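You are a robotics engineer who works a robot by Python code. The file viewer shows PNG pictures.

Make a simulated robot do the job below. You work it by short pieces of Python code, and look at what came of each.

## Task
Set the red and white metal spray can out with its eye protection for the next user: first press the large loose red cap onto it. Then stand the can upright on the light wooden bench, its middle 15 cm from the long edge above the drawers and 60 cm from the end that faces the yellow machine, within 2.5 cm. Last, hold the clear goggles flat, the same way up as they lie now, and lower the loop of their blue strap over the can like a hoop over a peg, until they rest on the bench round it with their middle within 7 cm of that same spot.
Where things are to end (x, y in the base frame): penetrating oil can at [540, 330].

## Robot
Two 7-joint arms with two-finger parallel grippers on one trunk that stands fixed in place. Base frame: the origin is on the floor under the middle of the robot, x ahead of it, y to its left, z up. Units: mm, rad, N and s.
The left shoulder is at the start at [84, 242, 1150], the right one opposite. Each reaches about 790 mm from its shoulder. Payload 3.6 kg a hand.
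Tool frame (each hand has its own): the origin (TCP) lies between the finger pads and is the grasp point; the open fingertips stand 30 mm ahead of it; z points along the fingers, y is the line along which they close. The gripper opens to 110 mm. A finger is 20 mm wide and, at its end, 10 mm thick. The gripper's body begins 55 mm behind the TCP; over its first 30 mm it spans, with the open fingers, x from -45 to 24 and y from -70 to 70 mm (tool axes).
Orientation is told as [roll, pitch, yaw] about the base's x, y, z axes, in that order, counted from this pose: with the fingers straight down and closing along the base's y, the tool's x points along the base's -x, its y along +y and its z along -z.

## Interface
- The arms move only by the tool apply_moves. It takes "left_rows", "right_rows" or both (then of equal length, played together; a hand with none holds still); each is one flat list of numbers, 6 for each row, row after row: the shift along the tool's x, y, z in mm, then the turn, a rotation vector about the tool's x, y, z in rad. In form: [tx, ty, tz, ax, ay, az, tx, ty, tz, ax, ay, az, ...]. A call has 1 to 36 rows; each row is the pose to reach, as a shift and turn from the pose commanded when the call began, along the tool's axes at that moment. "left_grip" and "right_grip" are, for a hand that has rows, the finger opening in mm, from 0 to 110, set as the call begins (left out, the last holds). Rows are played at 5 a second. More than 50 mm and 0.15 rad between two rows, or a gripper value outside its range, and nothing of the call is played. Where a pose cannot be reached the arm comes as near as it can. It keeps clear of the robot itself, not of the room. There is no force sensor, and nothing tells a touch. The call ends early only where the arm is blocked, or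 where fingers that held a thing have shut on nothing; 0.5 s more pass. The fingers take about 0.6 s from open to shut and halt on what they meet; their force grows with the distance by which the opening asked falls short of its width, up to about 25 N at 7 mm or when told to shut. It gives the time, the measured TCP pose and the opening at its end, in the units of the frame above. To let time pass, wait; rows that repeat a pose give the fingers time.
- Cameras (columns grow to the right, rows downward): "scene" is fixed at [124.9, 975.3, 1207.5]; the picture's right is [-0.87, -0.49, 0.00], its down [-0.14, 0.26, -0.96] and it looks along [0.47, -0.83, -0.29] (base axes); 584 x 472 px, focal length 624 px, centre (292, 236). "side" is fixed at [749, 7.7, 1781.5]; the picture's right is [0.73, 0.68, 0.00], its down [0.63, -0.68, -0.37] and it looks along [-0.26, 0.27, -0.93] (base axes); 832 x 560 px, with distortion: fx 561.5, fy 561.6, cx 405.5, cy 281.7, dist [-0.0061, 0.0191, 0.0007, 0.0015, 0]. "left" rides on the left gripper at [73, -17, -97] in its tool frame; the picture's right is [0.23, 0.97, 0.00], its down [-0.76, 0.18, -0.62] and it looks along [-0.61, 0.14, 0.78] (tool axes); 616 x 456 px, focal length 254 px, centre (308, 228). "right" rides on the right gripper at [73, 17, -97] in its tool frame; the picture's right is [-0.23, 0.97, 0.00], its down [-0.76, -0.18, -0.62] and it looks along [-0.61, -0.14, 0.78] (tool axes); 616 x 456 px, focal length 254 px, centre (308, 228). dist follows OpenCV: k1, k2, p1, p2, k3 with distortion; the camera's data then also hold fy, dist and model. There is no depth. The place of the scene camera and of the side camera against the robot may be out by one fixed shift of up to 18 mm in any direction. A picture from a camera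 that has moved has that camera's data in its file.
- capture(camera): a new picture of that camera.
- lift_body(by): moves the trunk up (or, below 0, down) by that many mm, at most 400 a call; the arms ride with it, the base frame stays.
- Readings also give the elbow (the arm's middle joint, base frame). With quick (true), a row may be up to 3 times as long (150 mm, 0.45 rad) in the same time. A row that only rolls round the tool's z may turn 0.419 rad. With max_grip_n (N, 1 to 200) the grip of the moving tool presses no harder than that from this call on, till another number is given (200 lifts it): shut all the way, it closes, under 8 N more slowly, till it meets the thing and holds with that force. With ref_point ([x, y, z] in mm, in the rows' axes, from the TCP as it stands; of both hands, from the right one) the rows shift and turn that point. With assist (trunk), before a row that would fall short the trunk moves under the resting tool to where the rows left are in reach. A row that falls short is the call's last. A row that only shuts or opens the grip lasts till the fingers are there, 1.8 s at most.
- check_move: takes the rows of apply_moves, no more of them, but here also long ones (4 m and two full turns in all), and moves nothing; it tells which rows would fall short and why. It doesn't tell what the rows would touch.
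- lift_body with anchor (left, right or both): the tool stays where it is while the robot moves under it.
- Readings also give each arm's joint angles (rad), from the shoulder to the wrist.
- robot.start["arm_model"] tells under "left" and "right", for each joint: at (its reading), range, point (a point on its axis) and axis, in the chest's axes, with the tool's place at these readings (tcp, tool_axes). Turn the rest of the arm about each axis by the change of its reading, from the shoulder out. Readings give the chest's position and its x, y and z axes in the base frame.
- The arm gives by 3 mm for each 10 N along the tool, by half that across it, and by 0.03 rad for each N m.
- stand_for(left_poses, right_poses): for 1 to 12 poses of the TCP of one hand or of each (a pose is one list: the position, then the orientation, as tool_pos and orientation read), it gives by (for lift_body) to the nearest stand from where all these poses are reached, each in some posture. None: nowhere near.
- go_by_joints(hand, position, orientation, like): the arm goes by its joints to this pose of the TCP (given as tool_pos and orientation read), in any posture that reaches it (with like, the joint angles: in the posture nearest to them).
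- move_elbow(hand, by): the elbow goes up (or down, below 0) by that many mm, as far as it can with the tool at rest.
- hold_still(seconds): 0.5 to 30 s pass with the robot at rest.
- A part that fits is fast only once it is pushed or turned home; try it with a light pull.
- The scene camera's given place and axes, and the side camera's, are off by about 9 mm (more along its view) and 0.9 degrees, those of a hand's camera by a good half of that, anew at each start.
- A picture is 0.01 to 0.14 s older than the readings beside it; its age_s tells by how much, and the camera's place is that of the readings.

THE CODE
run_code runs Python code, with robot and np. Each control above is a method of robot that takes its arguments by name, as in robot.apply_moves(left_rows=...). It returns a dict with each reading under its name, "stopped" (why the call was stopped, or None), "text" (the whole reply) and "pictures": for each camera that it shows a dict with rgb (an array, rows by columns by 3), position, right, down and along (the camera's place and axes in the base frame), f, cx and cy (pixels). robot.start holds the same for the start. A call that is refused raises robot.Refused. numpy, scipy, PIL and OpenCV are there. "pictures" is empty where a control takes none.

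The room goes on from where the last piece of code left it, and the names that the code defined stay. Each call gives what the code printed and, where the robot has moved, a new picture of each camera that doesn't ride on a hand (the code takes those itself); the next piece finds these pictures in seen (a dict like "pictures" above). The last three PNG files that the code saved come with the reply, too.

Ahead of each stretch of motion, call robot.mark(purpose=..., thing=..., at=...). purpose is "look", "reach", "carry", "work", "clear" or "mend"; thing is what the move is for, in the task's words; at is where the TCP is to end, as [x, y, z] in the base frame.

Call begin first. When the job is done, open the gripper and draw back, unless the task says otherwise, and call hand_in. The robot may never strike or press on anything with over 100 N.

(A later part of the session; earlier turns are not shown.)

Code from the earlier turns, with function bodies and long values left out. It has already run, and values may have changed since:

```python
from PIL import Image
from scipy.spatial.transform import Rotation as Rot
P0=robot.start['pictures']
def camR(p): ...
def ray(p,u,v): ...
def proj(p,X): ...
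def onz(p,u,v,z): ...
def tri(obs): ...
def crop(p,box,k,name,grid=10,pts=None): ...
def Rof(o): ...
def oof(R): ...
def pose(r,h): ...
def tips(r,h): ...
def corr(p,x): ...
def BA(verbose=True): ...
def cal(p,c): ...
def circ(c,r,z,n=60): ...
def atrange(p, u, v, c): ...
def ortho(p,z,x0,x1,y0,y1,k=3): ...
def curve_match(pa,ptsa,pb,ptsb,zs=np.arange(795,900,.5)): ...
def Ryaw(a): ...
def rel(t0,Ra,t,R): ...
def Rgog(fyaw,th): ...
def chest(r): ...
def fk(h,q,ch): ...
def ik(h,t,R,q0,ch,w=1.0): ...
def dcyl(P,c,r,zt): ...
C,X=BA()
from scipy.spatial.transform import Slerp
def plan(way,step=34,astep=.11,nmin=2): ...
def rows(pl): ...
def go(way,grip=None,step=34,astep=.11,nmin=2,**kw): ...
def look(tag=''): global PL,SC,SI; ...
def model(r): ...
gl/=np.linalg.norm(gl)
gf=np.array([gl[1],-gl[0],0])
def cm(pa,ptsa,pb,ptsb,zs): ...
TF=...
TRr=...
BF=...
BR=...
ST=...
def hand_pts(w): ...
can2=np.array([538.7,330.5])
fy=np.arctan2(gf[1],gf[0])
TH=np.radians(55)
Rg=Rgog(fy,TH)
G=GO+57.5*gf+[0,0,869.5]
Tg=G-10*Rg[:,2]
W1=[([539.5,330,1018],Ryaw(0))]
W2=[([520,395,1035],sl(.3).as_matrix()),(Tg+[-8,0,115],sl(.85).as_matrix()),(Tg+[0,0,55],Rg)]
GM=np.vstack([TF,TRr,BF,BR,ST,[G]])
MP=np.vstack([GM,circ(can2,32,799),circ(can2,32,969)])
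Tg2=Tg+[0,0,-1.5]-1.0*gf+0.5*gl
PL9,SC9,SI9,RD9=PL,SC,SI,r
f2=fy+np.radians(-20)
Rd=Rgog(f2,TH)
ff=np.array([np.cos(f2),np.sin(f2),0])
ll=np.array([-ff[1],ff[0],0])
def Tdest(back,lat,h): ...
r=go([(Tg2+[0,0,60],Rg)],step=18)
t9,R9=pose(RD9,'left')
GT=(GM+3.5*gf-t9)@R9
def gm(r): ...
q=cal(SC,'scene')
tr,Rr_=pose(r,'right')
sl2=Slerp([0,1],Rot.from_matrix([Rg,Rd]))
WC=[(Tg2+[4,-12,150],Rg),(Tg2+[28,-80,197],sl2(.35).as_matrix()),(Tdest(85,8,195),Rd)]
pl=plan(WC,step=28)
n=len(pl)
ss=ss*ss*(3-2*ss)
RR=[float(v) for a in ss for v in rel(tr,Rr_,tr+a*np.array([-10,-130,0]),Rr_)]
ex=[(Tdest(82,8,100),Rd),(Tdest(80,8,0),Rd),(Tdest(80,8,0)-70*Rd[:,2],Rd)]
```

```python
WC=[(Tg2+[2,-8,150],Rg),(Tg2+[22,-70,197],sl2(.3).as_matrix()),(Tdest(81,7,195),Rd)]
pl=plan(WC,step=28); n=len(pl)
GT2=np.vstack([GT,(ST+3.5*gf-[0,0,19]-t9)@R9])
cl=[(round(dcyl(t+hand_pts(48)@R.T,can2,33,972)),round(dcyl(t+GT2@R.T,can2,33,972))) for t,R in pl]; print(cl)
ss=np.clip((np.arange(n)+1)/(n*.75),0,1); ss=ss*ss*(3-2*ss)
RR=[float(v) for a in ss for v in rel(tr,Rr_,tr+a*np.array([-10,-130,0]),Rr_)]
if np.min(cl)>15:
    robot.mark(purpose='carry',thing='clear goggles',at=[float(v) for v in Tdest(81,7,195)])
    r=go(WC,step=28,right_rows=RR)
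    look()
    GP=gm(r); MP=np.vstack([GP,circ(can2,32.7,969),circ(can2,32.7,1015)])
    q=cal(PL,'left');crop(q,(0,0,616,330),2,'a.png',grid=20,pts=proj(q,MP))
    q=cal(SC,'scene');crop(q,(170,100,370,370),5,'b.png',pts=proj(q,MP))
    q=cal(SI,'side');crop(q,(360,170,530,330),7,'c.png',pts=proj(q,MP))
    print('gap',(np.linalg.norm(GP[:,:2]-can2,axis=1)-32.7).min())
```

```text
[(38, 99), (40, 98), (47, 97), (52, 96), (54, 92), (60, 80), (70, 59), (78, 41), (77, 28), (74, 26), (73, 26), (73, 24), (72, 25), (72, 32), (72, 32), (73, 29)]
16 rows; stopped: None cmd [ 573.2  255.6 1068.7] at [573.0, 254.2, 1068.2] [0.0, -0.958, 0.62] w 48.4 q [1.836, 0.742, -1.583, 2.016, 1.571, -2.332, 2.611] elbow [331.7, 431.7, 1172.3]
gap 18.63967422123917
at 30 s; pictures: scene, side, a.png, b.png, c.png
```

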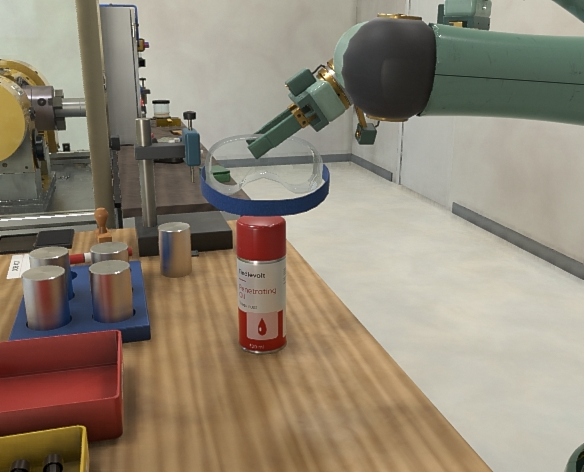

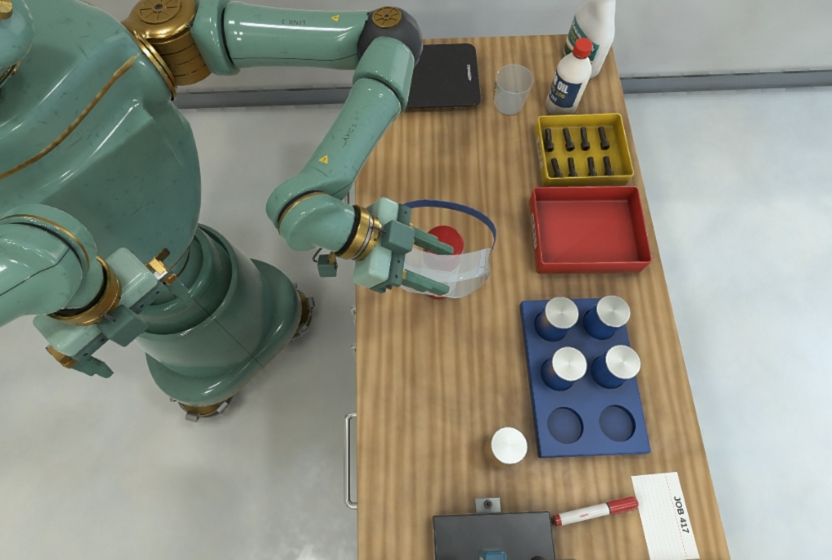

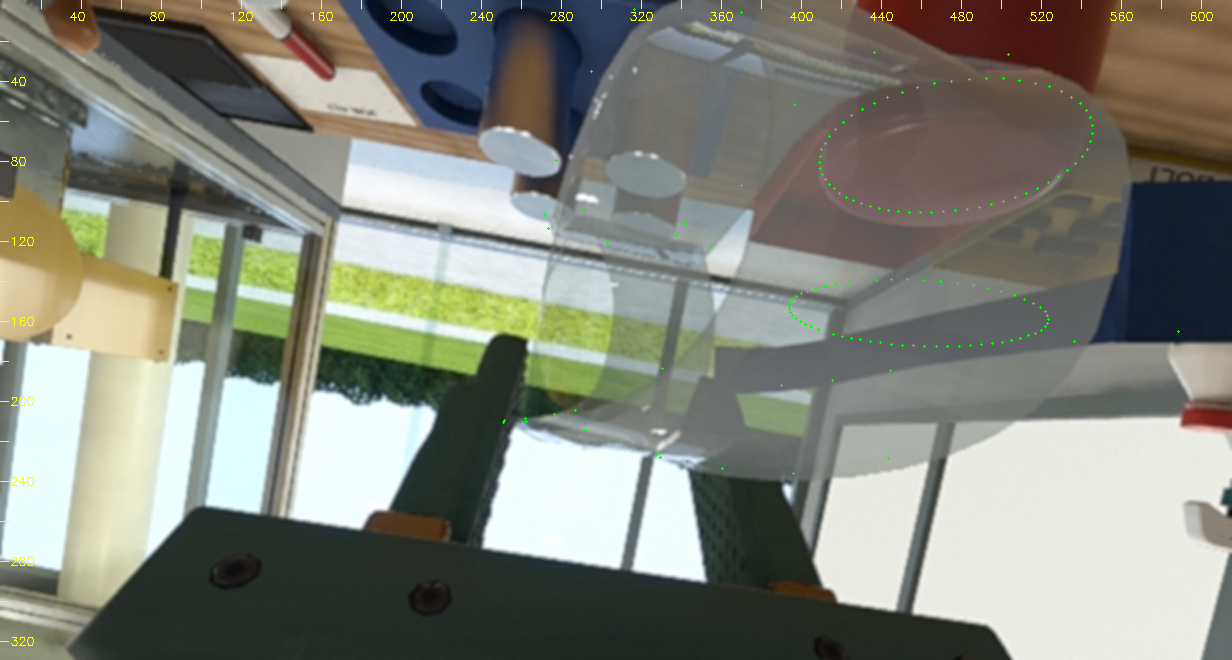

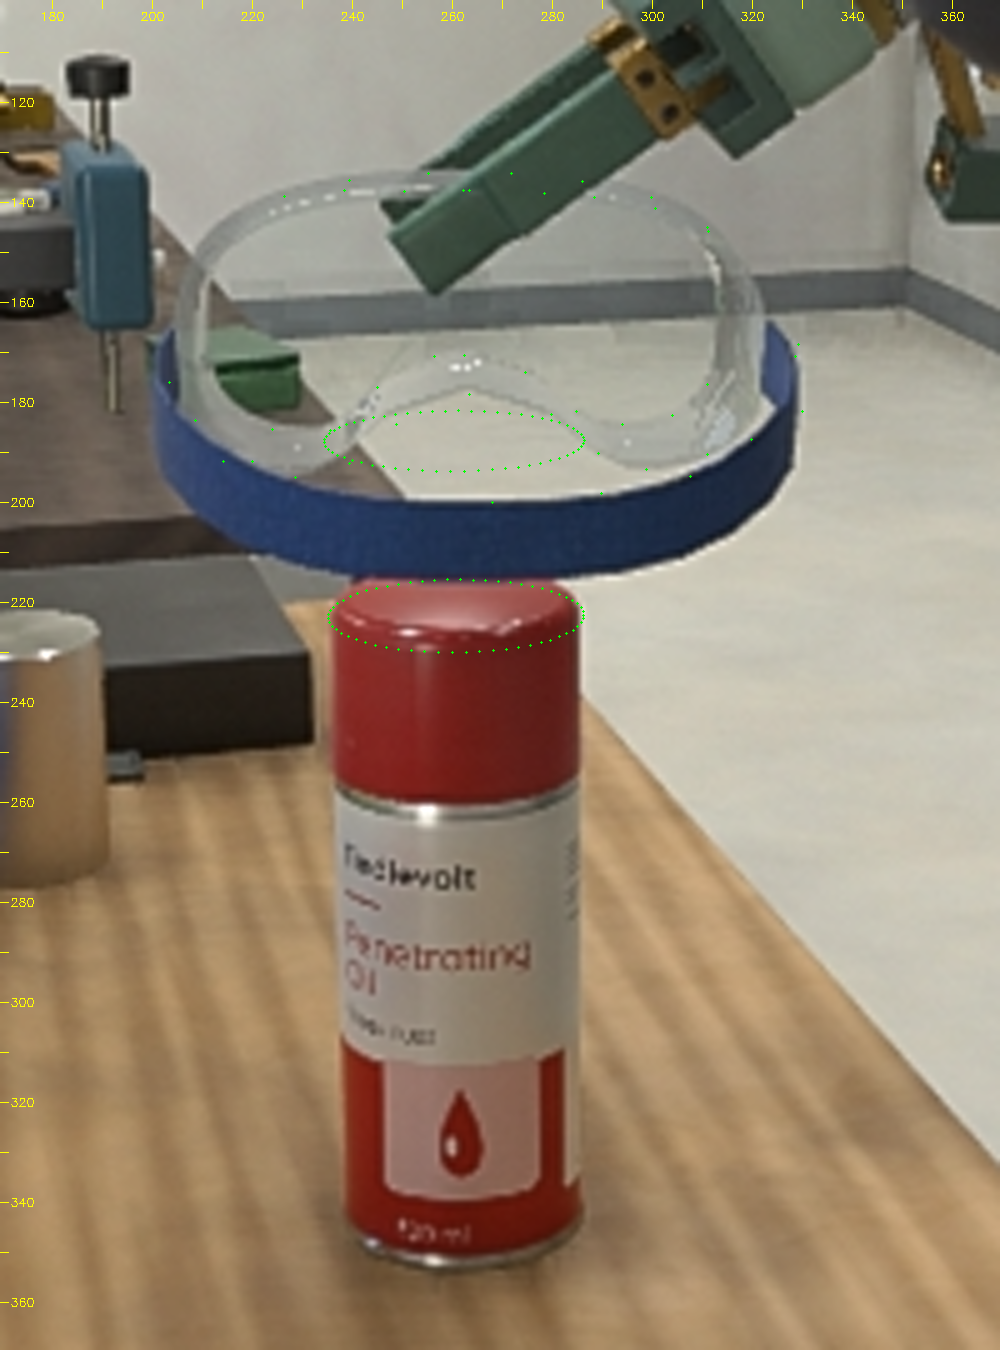

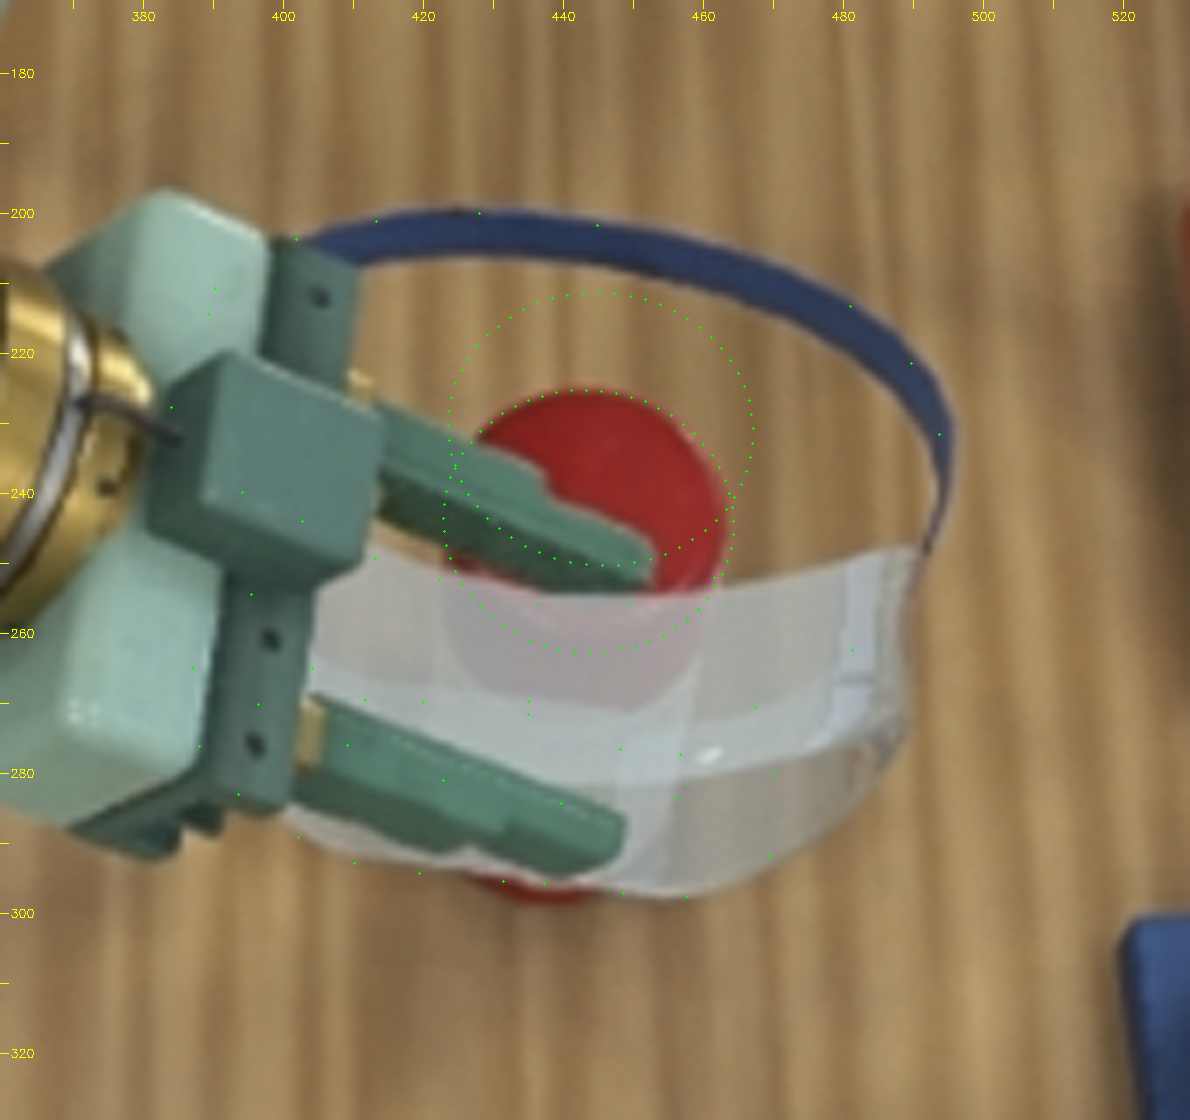

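```python
Tf=Tdest(80,9,-0.5)
print('hand gap',[round(dcyl(Tdest(80,9,h)+hand_pts(w)@Rd.T,can2,32.7,972),1) for h,w in((100,48.4),(50,48.4),(0,48.4),(0,55))])
robot.mark(purpose='carry',thing='clear goggles',at=[float(v) for v in Tf])
r=go([(Tdest(80.5,9,110),Rd),(Tf,Rd)],step=15)
look(); PL10,SC10,SI10,RD10=PL,SC,SI,r
GP=gm(r); MP=np.vstack([GP,circ(can2,32.7,969),circ(can2,32,799)])
q=cal(PL,'left');crop(q,(0,0,616,330),2,'a.png',grid=20,pts=proj(q,MP))
q=cal(SC,'scene');crop(q,(180,190,380,400),5,'b.png',pts=proj(q,MP))
q=cal(SI,'side');crop(q,(360,200,510,350),7,'c.png',pts=proj(q,MP))
print('hand gap now',dcyl(pose(r,'left')[0]+hand_pts(55)@pose(r,'left')[1].T,can2,32.7,972))
```

```text
hand gap [np.float64(10.2), np.float64(8.8), np.float64(8.8), np.float64(5.5)]
17 rows; stopped: None cmd [571.  255.3 873.2] at [571.3, 254.4, 874.1] [0.007, -0.962, 0.613] w 48.4 q [1.489, 0.681, -1.787, 1.871, 1.021, -2.016, 2.656] elbow [334.1, 416.2, 1074.8]
hand gap now 6.498044544292753
at 34 s; pictures: scene, side, a.png, b.png, c.png
```

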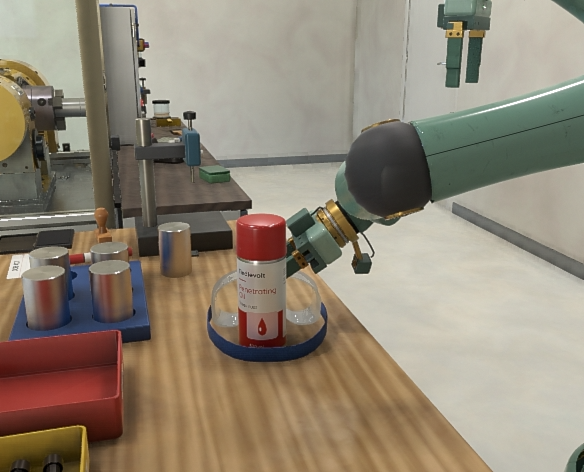

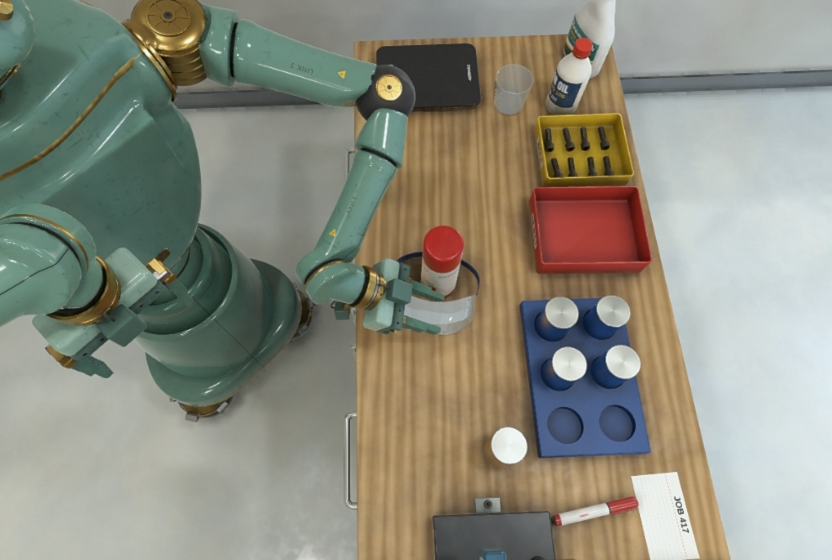

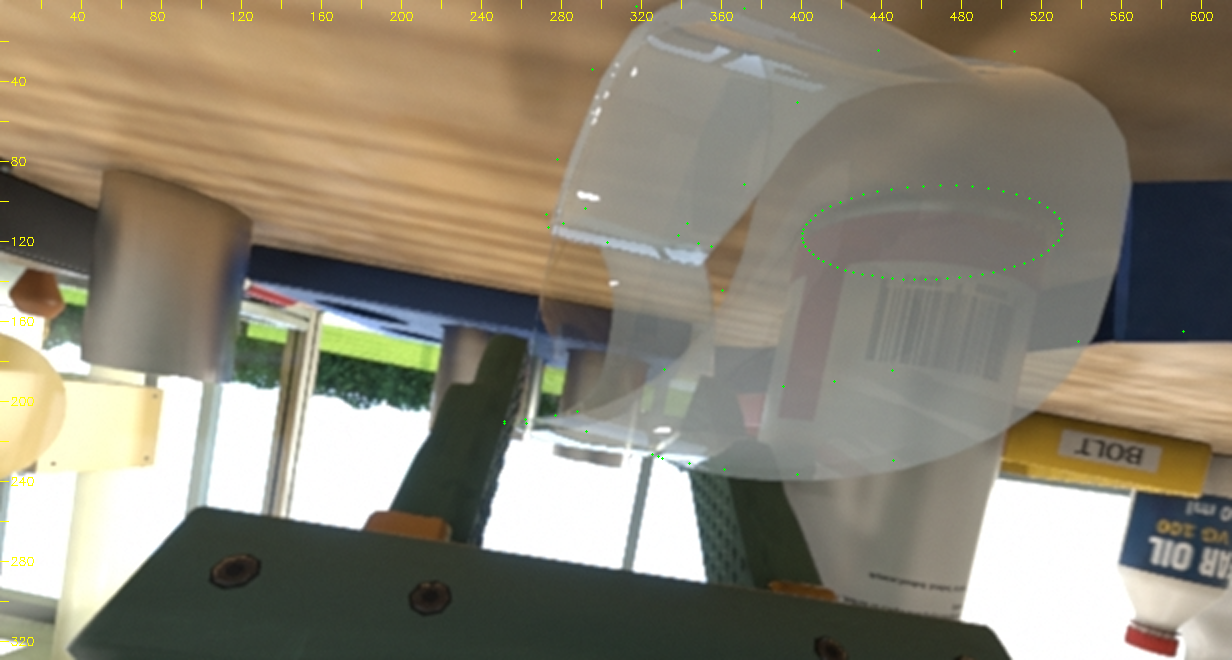

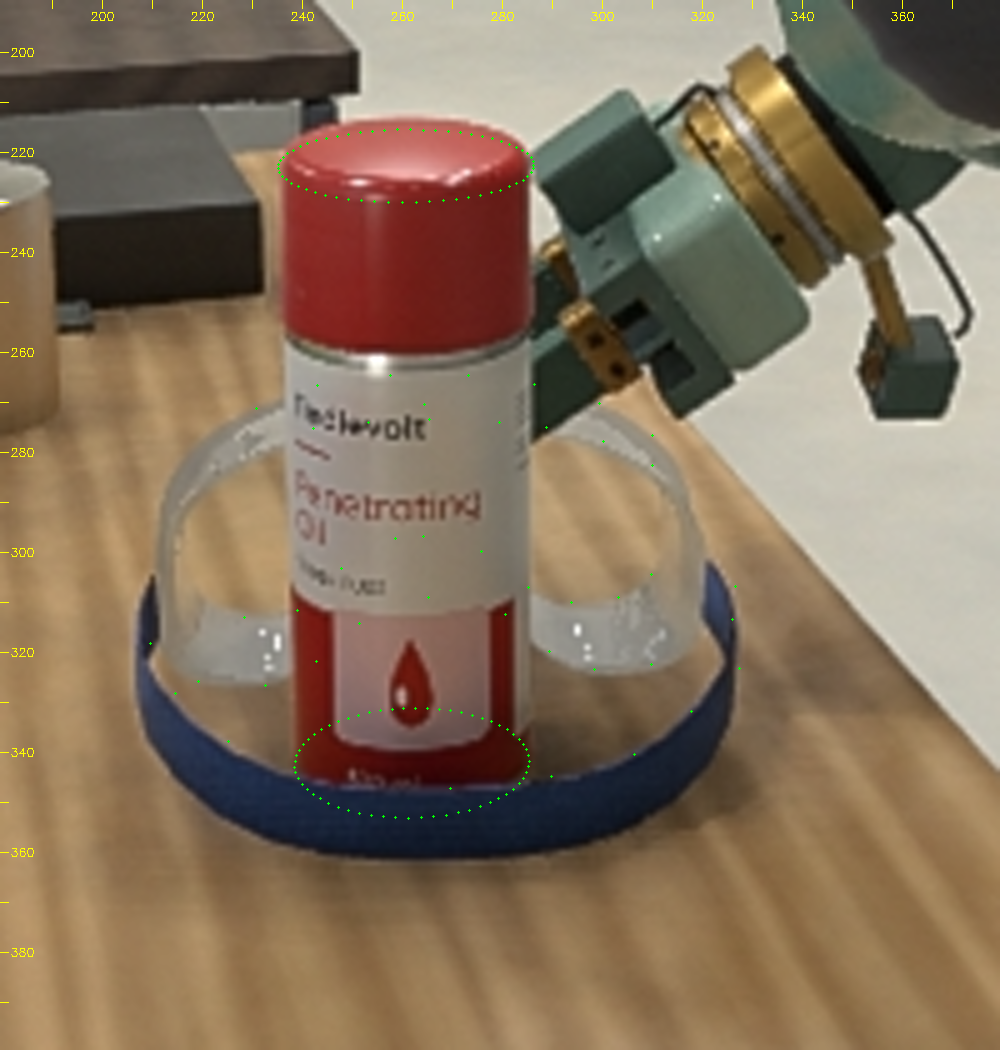

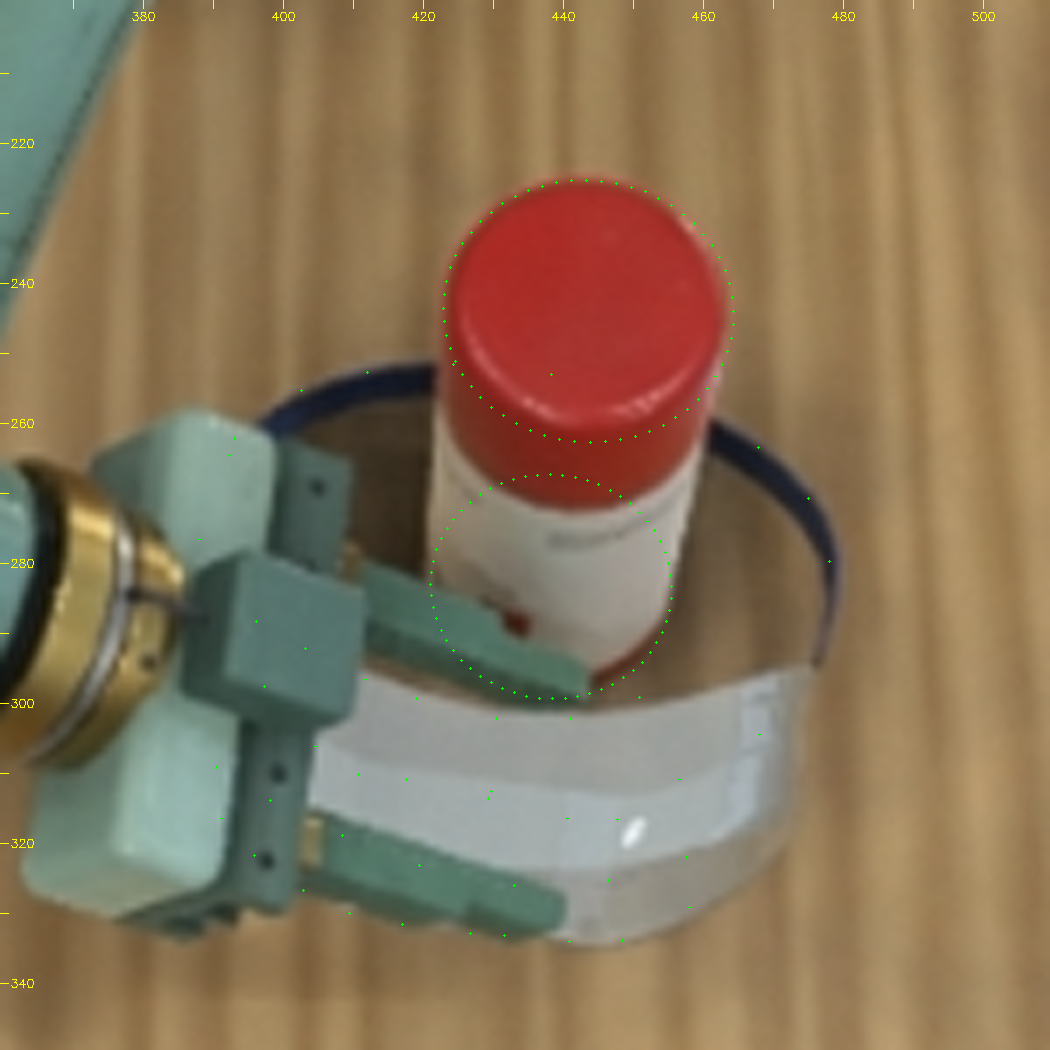

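```python
WR=[(Tf+[0,0,35]-14*ll,Rd),(Tf+[0,0,80]-50*ll+12*ff,Rd),(Tf+[0,0,140]-70*ll+35*ff,Rd)]
pl=plan(WR,step=20); ck=robot.check_move(left_rows=rows(pl))['text']; print(ck,[round(dcyl(t+hand_pts(56)@R.T,can2,32.7,972)) for t,R in pl])
if ck.startswith('every row'):
    robot.mark(purpose='clear',thing='clear goggles',at=[float(v) for v in WR[-1][0]])
    r=robot.apply_moves(left_rows=[0]*6,left_grip=56); print(r['left_gripper_width'],r['left_tool_pos'])
    if r['left_gripper_width']>54:
        r=go(WR,step=20)
    look()
    q=cal(SC,'scene');crop(q,(180,150,380,400),5,'b.png',pts=proj(q,MP))
    q=cal(SI,'side');crop(q,(360,200,510,350),7,'c.png',pts=proj(q,MP))
    q=cal(PL,'left');crop(q,(0,0,616,330),2,'a.png',grid=20,pts=proj(q,MP))
```

```text
every row is in reach [5, 6, 9, 12, 20, 30, 39, 48, 59, 68, 71]
56.3 [571.2, 254.0, 873.7]
11 rows; stopped: None cmd [ 534.1  186.3 1013.2] at [534.5, 186.1, 1014.3] [-0.001, -0.96, 0.621] w 56.3 q [1.981, 0.51, -1.92, 2.079, 1.688, -2.306, 3.009] elbow [361.8, 371.7, 1202.4]
at 37 s; pictures: scene, side, b.png, c.png, a.png
```

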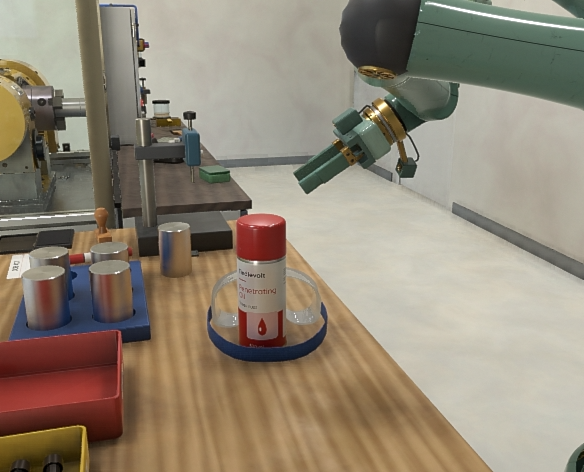

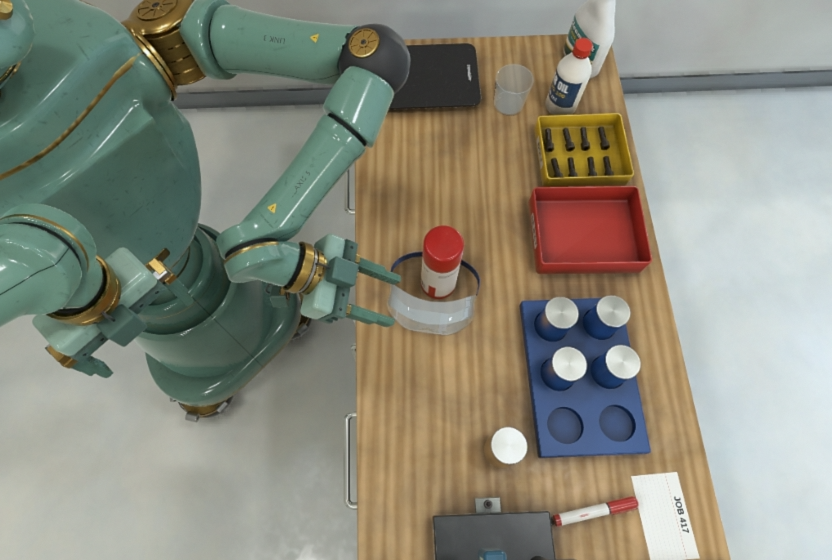

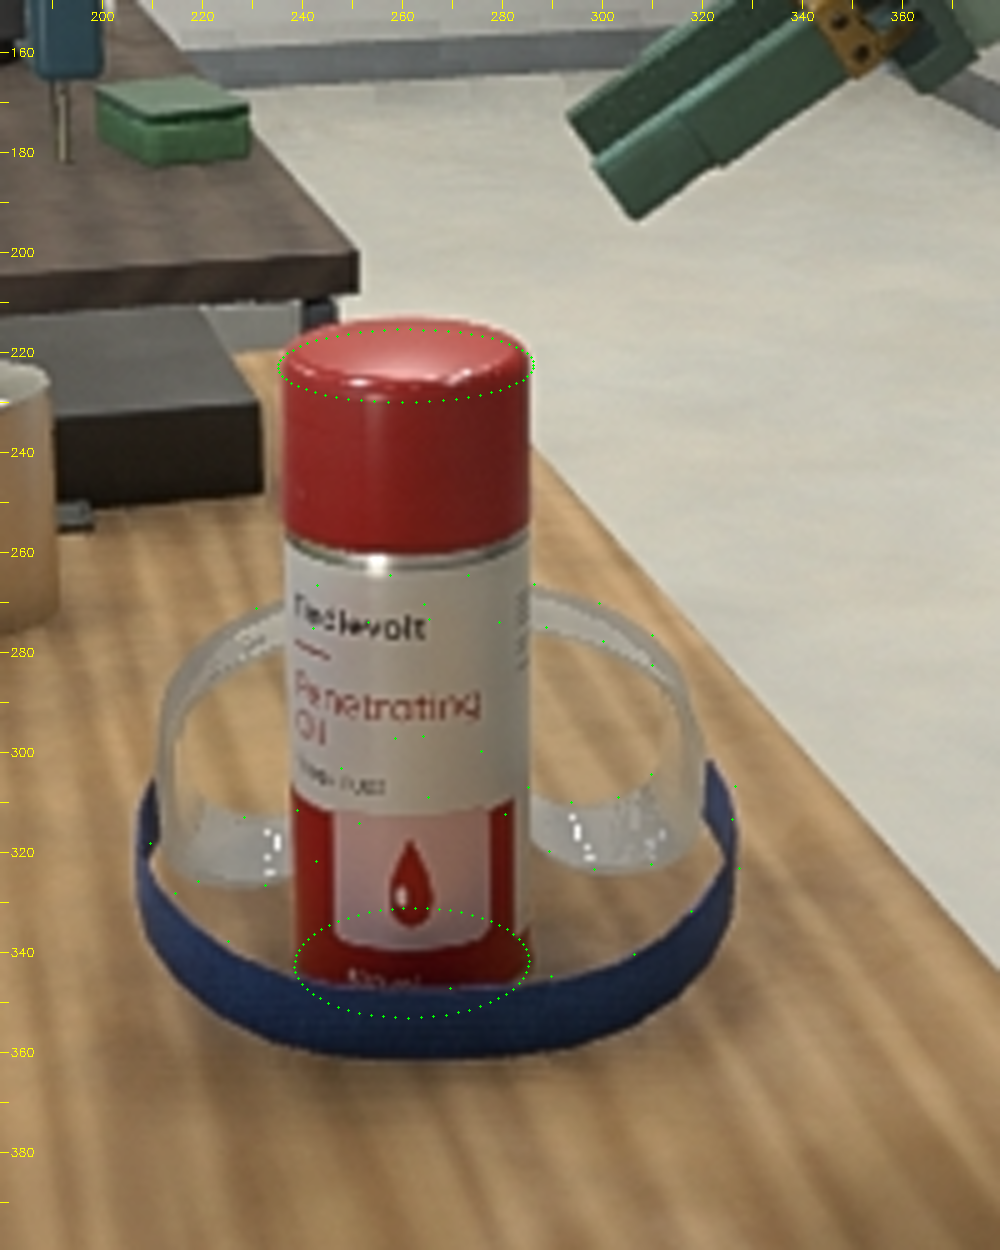

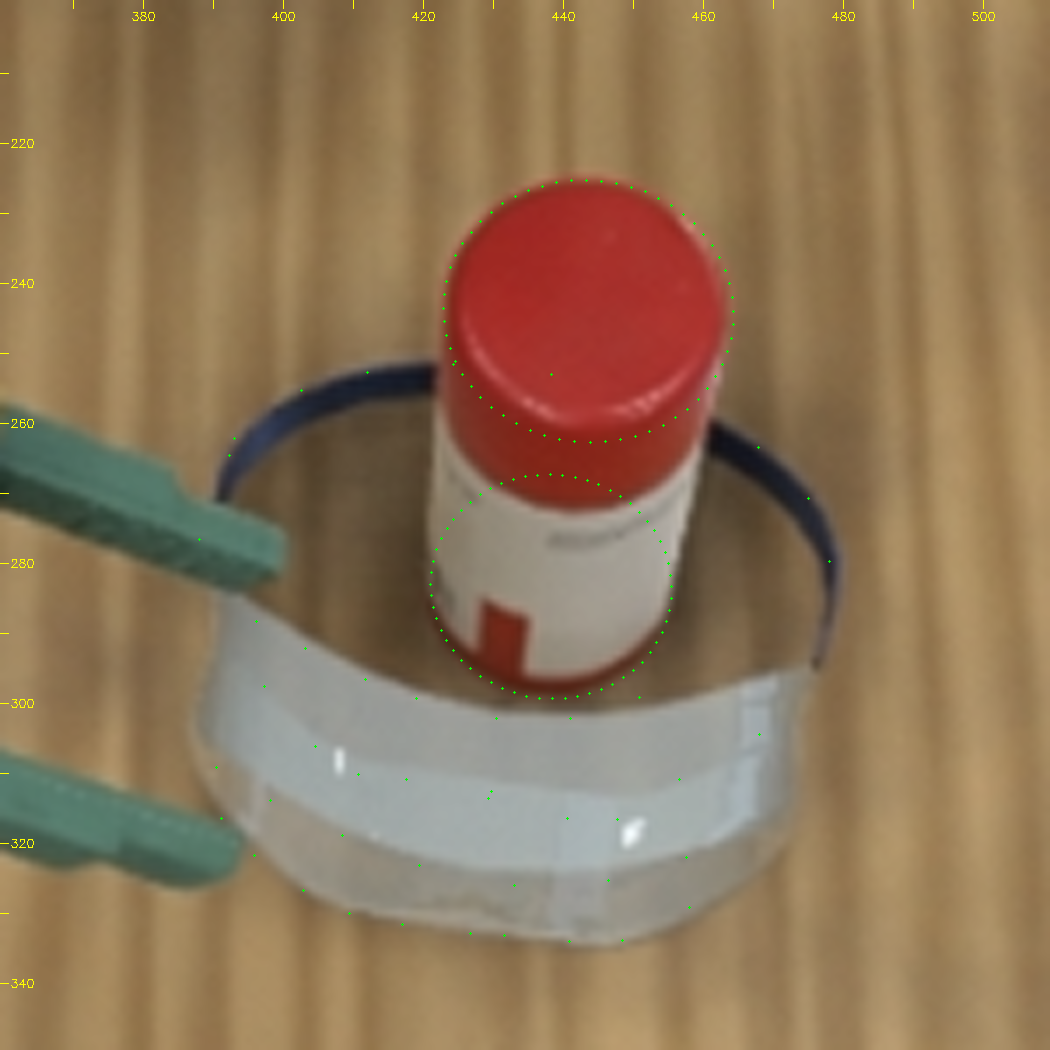

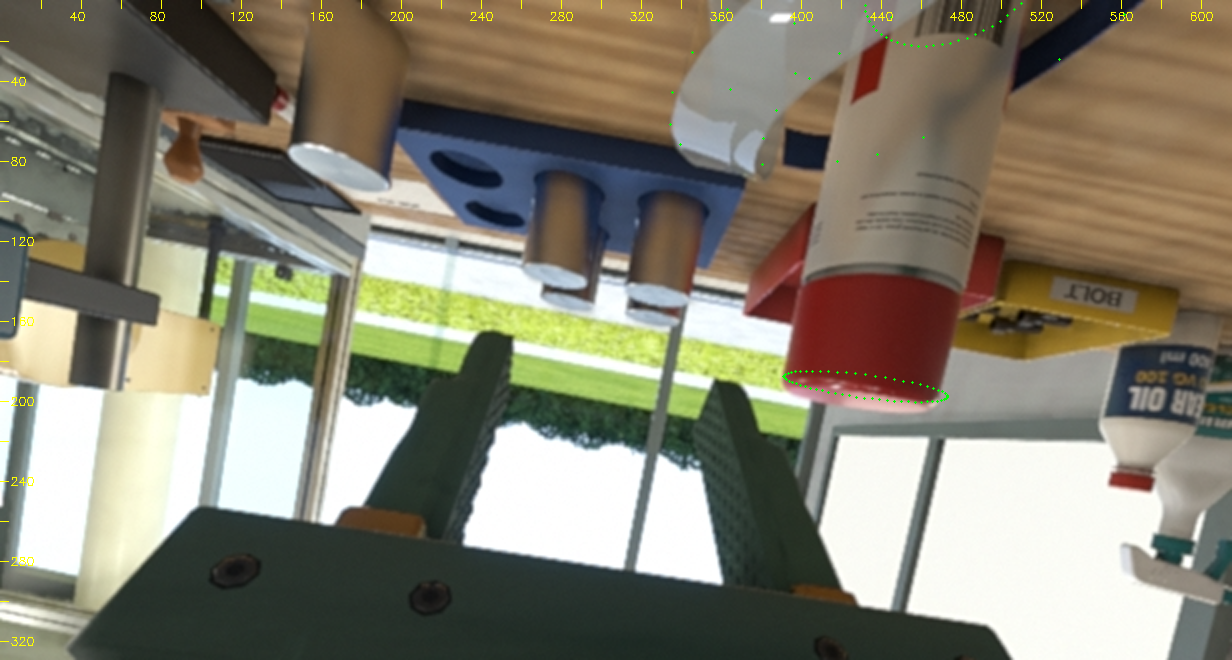

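```python
qs=cal(SI,'side');qc=cal(SC,'scene')
ct,e=tri([(qc,260.8,220),(qs,443.2,242.8)]);print('cap top',ct.round(1),e)
a=onz(qs,354.6,130,798);b=onz(qs,357.3,540,798);d=(a-b)[:2];d/=np.linalg.norm(d);nn=np.array([d[1],-d[0]])
print('from long edge',round((ct[:2]-b[:2])@nn,1),'from end',round((ct[:2]-X['corner'][:2])@d,1))
f_=GP@ff;l_=GP@ll;mid=(f_.max()+f_.min())/2*ff+(l_.max()+l_.min())/2*ll;print('goggles middle',mid[:2].round(),np.linalg.norm(mid[:2]-[540,330]).round())
Image.fromarray(np.clip(3*np.abs(SI['rgb'].astype(int)-P0['side']['rgb']),0,255).astype(np.uint8)).save('a.png')
```

```text
cap top [538.4 330.2 972.2] [0.2, 0.2]
from long edge 153.6 from end 597.7
goggles middle [546. 302.] 28.0
at 37 s; pictures: a.png
```

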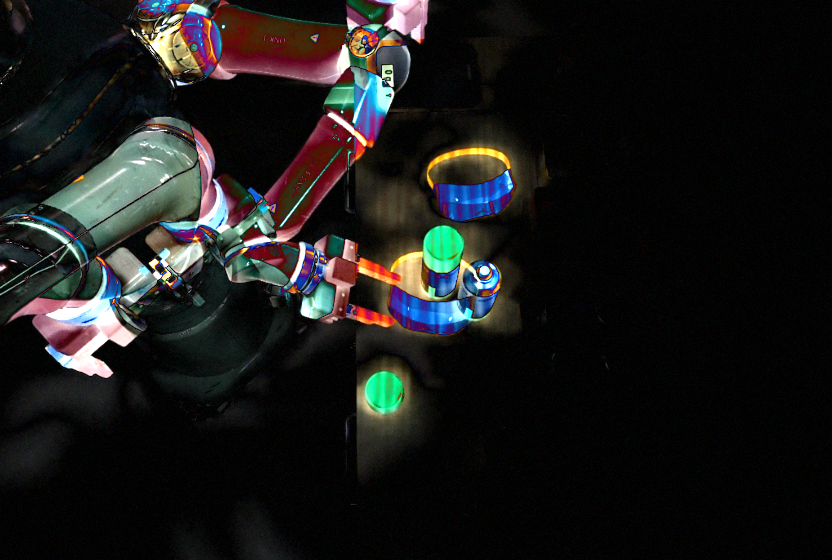

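Request:
hand_in()

```text
Handed in.
```

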